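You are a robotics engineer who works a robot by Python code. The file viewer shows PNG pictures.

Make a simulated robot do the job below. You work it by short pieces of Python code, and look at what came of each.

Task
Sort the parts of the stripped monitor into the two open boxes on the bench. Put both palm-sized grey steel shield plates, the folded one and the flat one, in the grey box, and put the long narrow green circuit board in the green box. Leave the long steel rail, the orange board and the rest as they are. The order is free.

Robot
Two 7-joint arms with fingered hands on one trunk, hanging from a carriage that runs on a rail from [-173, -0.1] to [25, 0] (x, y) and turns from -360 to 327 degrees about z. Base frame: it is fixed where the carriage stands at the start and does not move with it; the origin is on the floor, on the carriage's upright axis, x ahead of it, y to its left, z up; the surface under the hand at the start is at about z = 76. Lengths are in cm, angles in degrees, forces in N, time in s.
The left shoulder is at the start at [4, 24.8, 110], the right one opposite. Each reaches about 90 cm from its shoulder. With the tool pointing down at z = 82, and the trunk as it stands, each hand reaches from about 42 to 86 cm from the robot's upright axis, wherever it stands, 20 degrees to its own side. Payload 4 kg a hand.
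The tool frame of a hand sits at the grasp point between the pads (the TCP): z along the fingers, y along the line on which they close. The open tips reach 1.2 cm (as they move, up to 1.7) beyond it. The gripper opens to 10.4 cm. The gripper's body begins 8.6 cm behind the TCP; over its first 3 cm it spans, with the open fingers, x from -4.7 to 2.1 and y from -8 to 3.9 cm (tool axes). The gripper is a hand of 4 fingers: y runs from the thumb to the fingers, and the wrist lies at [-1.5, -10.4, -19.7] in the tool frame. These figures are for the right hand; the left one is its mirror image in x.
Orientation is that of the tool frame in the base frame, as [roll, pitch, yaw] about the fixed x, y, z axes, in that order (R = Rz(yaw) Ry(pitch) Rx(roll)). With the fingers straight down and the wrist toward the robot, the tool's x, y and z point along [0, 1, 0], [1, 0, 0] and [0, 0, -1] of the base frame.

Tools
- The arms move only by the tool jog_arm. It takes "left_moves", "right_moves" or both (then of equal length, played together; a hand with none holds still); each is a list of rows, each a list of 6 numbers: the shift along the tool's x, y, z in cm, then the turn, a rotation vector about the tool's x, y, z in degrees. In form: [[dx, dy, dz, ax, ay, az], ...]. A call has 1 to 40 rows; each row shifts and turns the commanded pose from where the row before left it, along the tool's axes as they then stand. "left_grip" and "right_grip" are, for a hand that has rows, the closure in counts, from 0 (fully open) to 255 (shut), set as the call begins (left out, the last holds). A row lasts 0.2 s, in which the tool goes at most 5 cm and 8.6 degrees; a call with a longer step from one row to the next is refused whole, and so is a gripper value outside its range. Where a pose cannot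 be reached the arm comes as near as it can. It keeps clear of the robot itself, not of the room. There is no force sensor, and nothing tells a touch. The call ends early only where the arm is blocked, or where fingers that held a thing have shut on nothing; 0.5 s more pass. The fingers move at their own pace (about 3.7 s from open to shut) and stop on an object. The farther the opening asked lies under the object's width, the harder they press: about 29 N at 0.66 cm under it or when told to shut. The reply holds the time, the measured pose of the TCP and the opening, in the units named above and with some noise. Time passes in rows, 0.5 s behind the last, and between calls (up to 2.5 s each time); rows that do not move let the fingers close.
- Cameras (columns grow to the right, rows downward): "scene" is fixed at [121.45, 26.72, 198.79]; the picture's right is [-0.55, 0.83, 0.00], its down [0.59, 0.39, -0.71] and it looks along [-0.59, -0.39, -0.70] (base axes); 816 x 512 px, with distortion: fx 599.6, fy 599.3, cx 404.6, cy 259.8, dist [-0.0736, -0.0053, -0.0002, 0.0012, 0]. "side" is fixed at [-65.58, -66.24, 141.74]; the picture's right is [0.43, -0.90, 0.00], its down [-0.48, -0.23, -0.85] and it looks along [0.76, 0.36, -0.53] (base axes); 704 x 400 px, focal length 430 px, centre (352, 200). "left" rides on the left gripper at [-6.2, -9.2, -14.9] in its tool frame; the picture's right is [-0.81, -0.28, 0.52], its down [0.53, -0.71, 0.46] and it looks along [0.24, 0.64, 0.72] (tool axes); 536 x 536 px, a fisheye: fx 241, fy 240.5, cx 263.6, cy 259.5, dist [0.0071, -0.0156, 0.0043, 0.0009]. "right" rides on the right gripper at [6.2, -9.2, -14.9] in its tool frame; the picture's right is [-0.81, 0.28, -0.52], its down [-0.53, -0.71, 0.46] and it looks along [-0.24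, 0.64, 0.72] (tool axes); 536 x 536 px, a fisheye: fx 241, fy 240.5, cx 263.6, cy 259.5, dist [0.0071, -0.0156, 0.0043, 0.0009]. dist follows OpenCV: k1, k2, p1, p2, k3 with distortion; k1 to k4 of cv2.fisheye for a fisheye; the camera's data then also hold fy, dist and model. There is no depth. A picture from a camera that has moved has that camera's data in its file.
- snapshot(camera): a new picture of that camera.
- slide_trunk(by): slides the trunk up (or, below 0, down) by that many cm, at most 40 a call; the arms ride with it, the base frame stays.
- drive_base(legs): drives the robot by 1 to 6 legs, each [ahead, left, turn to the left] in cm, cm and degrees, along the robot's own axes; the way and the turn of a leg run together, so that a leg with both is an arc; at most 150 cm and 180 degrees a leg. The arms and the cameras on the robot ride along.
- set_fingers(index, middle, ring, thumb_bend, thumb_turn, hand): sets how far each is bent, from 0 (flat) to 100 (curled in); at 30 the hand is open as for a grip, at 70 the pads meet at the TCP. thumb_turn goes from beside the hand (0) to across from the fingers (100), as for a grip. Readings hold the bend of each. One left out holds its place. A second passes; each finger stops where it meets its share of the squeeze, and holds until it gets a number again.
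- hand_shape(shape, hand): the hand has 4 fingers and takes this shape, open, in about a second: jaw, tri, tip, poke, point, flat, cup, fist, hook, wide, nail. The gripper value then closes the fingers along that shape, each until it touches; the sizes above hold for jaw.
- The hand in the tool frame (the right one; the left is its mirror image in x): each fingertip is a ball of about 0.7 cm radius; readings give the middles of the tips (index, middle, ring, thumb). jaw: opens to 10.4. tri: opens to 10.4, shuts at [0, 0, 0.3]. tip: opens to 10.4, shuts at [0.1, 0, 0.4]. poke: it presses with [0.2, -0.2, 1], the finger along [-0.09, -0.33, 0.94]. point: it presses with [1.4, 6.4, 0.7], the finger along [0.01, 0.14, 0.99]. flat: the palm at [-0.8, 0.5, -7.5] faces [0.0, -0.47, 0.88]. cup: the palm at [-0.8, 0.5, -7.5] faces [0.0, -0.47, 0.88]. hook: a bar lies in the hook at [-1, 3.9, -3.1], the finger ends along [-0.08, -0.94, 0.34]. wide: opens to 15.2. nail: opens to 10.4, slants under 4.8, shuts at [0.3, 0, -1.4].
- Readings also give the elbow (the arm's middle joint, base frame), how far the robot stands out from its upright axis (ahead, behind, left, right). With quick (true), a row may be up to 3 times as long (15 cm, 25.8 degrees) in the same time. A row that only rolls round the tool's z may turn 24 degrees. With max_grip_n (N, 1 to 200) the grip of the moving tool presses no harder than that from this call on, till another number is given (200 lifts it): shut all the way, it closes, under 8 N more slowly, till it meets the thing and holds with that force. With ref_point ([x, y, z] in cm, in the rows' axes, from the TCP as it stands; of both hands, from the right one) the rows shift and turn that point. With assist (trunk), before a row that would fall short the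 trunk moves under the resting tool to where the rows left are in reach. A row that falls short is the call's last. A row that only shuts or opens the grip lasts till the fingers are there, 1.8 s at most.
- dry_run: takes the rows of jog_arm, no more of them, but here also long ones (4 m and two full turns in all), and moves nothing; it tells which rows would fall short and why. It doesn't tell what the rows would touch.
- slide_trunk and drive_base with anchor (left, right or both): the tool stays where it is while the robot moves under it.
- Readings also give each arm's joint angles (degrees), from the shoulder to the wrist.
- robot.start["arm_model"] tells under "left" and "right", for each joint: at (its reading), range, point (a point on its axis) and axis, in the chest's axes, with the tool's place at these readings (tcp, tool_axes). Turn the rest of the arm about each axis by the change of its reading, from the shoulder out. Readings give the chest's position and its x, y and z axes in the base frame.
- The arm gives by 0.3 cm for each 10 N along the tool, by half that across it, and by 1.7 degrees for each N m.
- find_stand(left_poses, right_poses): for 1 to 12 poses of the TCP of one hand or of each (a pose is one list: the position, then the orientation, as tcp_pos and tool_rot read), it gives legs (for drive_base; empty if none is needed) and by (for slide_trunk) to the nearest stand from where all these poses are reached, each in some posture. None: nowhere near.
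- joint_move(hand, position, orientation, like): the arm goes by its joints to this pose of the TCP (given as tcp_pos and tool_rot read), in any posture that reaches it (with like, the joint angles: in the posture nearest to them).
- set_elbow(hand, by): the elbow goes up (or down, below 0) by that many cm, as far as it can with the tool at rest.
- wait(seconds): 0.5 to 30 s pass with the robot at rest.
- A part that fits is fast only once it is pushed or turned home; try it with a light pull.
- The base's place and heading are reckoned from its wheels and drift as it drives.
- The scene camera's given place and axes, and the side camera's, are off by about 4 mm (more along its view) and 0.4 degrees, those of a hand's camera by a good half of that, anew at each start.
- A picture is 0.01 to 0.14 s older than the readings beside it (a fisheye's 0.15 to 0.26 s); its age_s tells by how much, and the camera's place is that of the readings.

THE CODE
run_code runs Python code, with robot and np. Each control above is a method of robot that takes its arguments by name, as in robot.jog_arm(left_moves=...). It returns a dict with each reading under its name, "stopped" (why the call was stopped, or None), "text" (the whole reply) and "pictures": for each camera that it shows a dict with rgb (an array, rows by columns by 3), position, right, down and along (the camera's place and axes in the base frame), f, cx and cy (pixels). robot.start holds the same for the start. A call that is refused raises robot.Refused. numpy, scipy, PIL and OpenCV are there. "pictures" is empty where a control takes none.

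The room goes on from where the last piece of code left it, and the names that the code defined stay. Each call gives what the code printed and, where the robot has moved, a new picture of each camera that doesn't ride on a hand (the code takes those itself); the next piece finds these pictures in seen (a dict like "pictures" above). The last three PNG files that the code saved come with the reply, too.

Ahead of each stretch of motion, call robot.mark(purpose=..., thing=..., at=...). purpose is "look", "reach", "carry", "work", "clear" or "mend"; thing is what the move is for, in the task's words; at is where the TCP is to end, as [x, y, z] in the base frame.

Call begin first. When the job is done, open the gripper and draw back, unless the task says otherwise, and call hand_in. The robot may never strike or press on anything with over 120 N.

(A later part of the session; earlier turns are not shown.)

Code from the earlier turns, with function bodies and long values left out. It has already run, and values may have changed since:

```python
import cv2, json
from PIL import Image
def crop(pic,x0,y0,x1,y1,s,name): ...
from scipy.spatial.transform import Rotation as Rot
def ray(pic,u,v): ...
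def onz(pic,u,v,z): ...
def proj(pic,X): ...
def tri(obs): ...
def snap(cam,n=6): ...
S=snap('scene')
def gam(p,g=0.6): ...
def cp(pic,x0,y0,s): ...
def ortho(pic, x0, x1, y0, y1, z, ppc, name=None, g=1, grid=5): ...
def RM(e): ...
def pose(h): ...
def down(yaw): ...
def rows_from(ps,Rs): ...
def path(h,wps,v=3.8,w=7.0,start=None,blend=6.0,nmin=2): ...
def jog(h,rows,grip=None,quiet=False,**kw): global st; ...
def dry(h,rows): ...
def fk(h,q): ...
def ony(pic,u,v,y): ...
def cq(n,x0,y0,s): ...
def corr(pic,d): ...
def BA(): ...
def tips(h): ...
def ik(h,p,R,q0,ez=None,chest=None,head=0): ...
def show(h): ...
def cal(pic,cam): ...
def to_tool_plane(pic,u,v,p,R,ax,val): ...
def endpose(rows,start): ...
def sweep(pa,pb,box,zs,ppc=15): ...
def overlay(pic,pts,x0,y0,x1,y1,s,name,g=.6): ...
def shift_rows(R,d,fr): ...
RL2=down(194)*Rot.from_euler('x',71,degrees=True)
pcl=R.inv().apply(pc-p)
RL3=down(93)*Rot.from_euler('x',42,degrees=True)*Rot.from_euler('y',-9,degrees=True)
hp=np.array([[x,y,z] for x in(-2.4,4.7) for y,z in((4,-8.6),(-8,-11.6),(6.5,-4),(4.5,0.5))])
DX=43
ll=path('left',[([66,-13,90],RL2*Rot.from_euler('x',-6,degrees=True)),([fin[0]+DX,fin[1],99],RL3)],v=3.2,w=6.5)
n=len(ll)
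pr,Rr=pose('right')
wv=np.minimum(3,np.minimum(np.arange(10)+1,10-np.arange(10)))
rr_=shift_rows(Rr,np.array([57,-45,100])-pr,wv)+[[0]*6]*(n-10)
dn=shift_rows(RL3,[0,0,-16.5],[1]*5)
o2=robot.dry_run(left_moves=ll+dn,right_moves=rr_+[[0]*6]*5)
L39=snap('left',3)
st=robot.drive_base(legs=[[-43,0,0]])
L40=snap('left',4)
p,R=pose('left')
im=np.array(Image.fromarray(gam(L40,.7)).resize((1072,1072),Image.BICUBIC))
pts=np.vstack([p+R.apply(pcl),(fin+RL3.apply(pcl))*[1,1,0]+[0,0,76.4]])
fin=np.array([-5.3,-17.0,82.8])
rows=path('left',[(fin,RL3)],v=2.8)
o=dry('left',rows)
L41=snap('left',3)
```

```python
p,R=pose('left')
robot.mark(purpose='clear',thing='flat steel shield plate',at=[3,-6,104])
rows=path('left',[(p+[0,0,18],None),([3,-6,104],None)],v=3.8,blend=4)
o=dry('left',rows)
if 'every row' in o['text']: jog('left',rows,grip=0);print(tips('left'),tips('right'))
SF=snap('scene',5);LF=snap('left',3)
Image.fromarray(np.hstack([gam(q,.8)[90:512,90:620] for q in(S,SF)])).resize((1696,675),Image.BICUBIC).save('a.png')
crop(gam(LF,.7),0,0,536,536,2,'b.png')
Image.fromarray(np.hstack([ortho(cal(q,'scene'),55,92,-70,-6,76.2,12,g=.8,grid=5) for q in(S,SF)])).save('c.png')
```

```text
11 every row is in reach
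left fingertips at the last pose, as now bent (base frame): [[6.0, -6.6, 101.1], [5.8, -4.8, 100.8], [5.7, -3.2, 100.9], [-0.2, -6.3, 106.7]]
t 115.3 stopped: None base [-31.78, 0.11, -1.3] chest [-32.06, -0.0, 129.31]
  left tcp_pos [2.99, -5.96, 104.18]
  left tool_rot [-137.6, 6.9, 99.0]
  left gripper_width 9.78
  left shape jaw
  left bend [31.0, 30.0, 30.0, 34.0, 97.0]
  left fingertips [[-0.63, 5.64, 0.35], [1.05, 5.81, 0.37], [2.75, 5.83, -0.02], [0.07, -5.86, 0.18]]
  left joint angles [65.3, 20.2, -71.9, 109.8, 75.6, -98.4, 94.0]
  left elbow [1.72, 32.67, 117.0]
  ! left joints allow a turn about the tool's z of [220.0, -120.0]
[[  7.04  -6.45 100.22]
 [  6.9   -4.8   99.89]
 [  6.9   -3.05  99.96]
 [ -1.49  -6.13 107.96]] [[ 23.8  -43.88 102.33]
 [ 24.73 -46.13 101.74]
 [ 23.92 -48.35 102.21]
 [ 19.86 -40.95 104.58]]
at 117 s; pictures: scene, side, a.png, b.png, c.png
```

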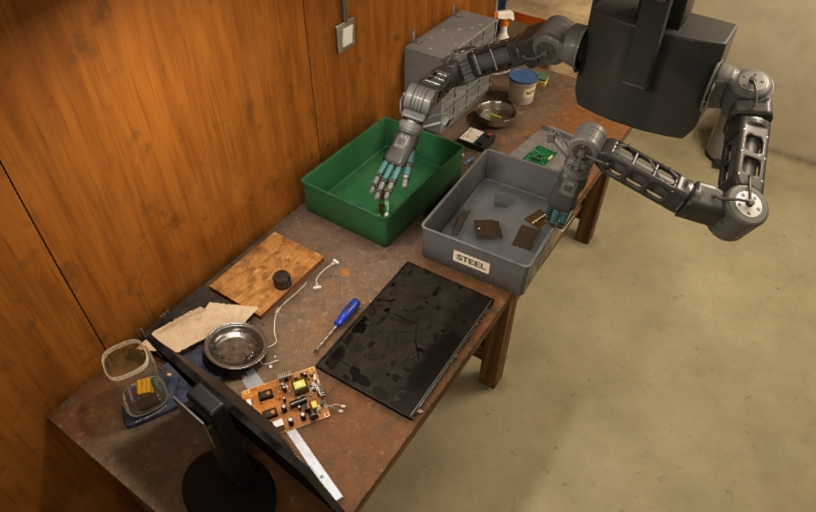

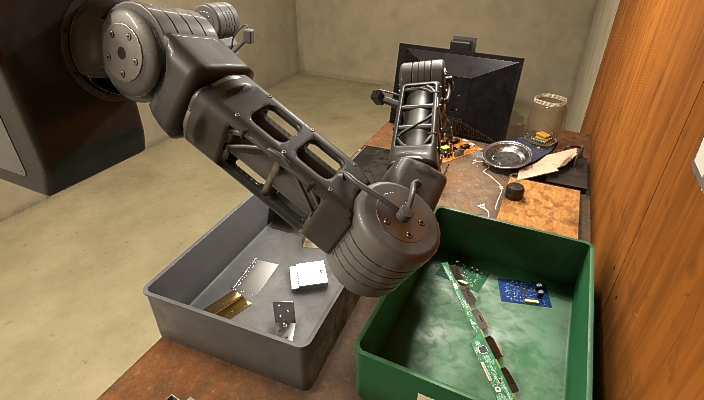

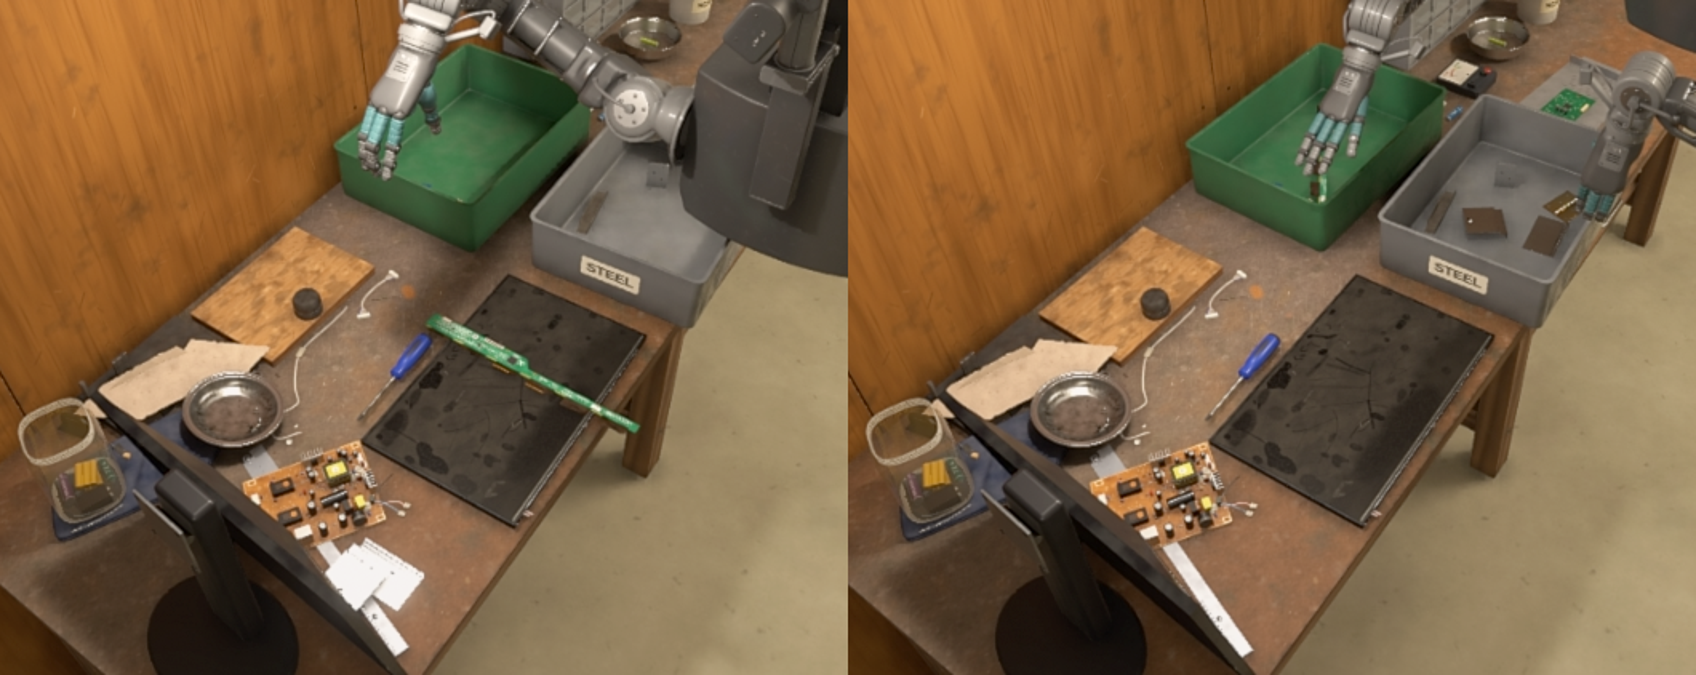

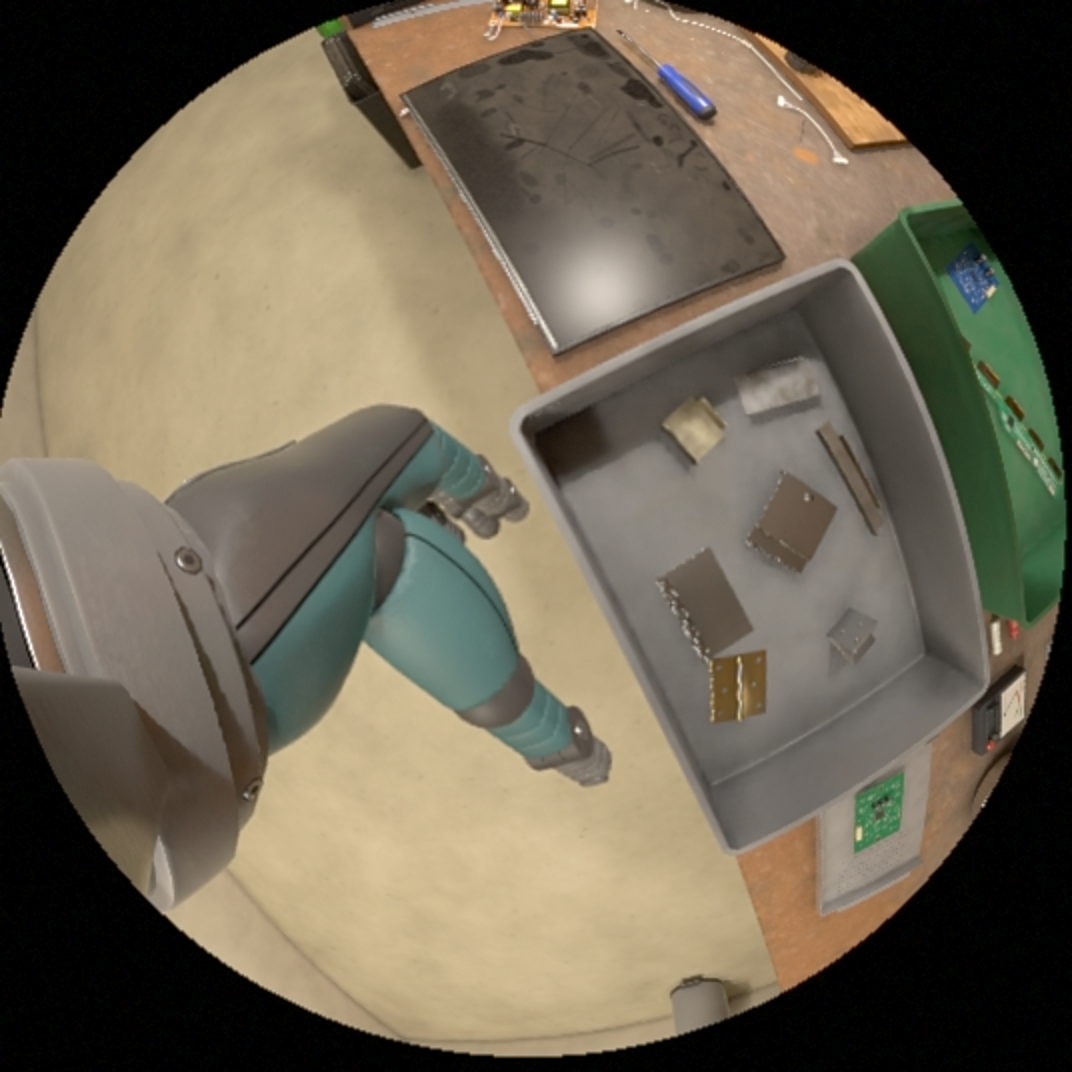

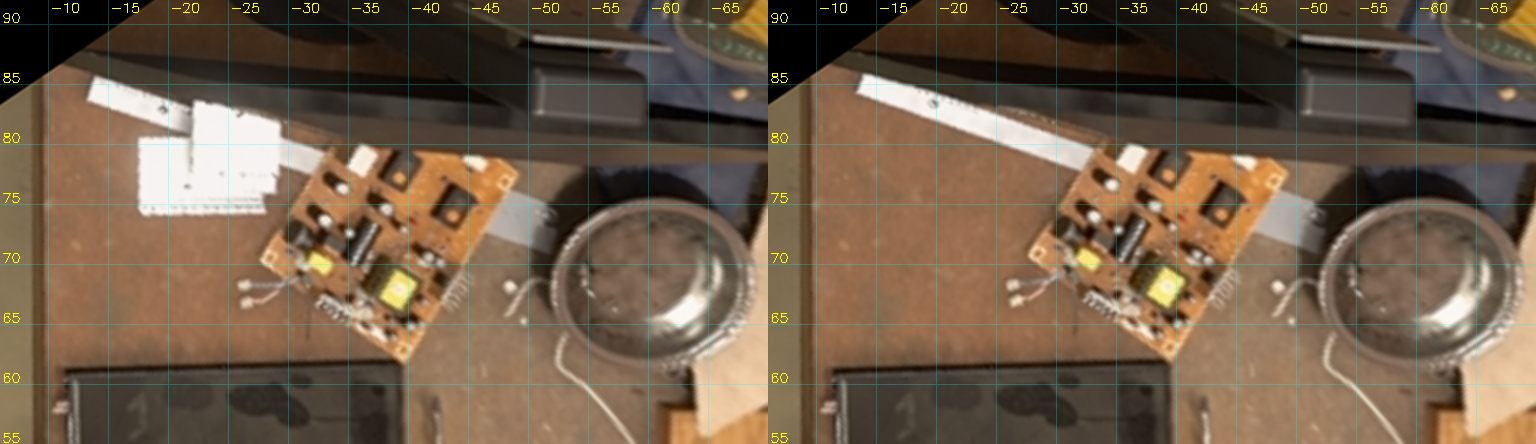

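```python
robot.mark(purpose='clear',thing='flat steel shield plate',at=st['right_tcp_pos'])
st=robot.hand_shape(shape='jaw',hand='right');show('right');print(tips('right'))
```

```text
t 117.8 stopped: None base [-31.78, 0.11, -1.3] chest [-32.06, -0.01, 129.31]
  right tcp_pos [14.1, -45.11, 99.96]
  right tool_rot [-179.4, -0.1, 90.3]
  right gripper_width 9.68
  right shape jaw
  right bend [30.0, 27.0, 27.0, 33.0, 91.0]
  right fingertips [[0.53, 6.02, 0.24], [-1.15, 6.42, 0.4], [-2.79, 6.41, -0.21], [0.77, -5.3, 0.4]]
  right joint angles [-13.8, 58.5, 16.1, 117.9, 53.2, -68.5, 15.5]
  right elbow [-30.15, -53.23, 113.04]
[[ 20.11 -44.55  99.66]
 [ 20.52 -46.23  99.49]
 [ 20.53 -47.87 100.1 ]
 [  8.79 -44.37  99.62]]
at 118 s; pictures: scene, side
```

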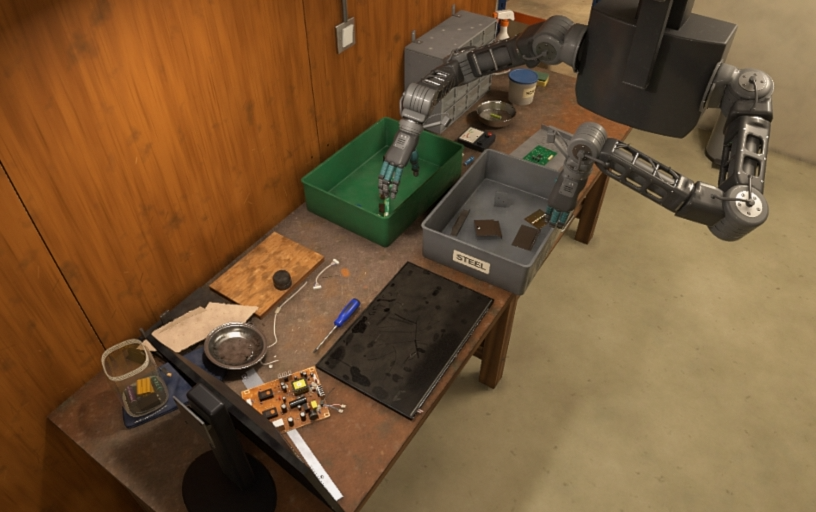

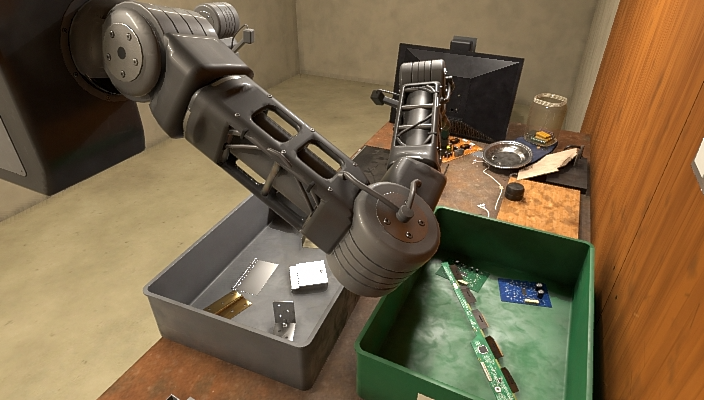

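Request:
hand_in()

```text
Handed in.
```

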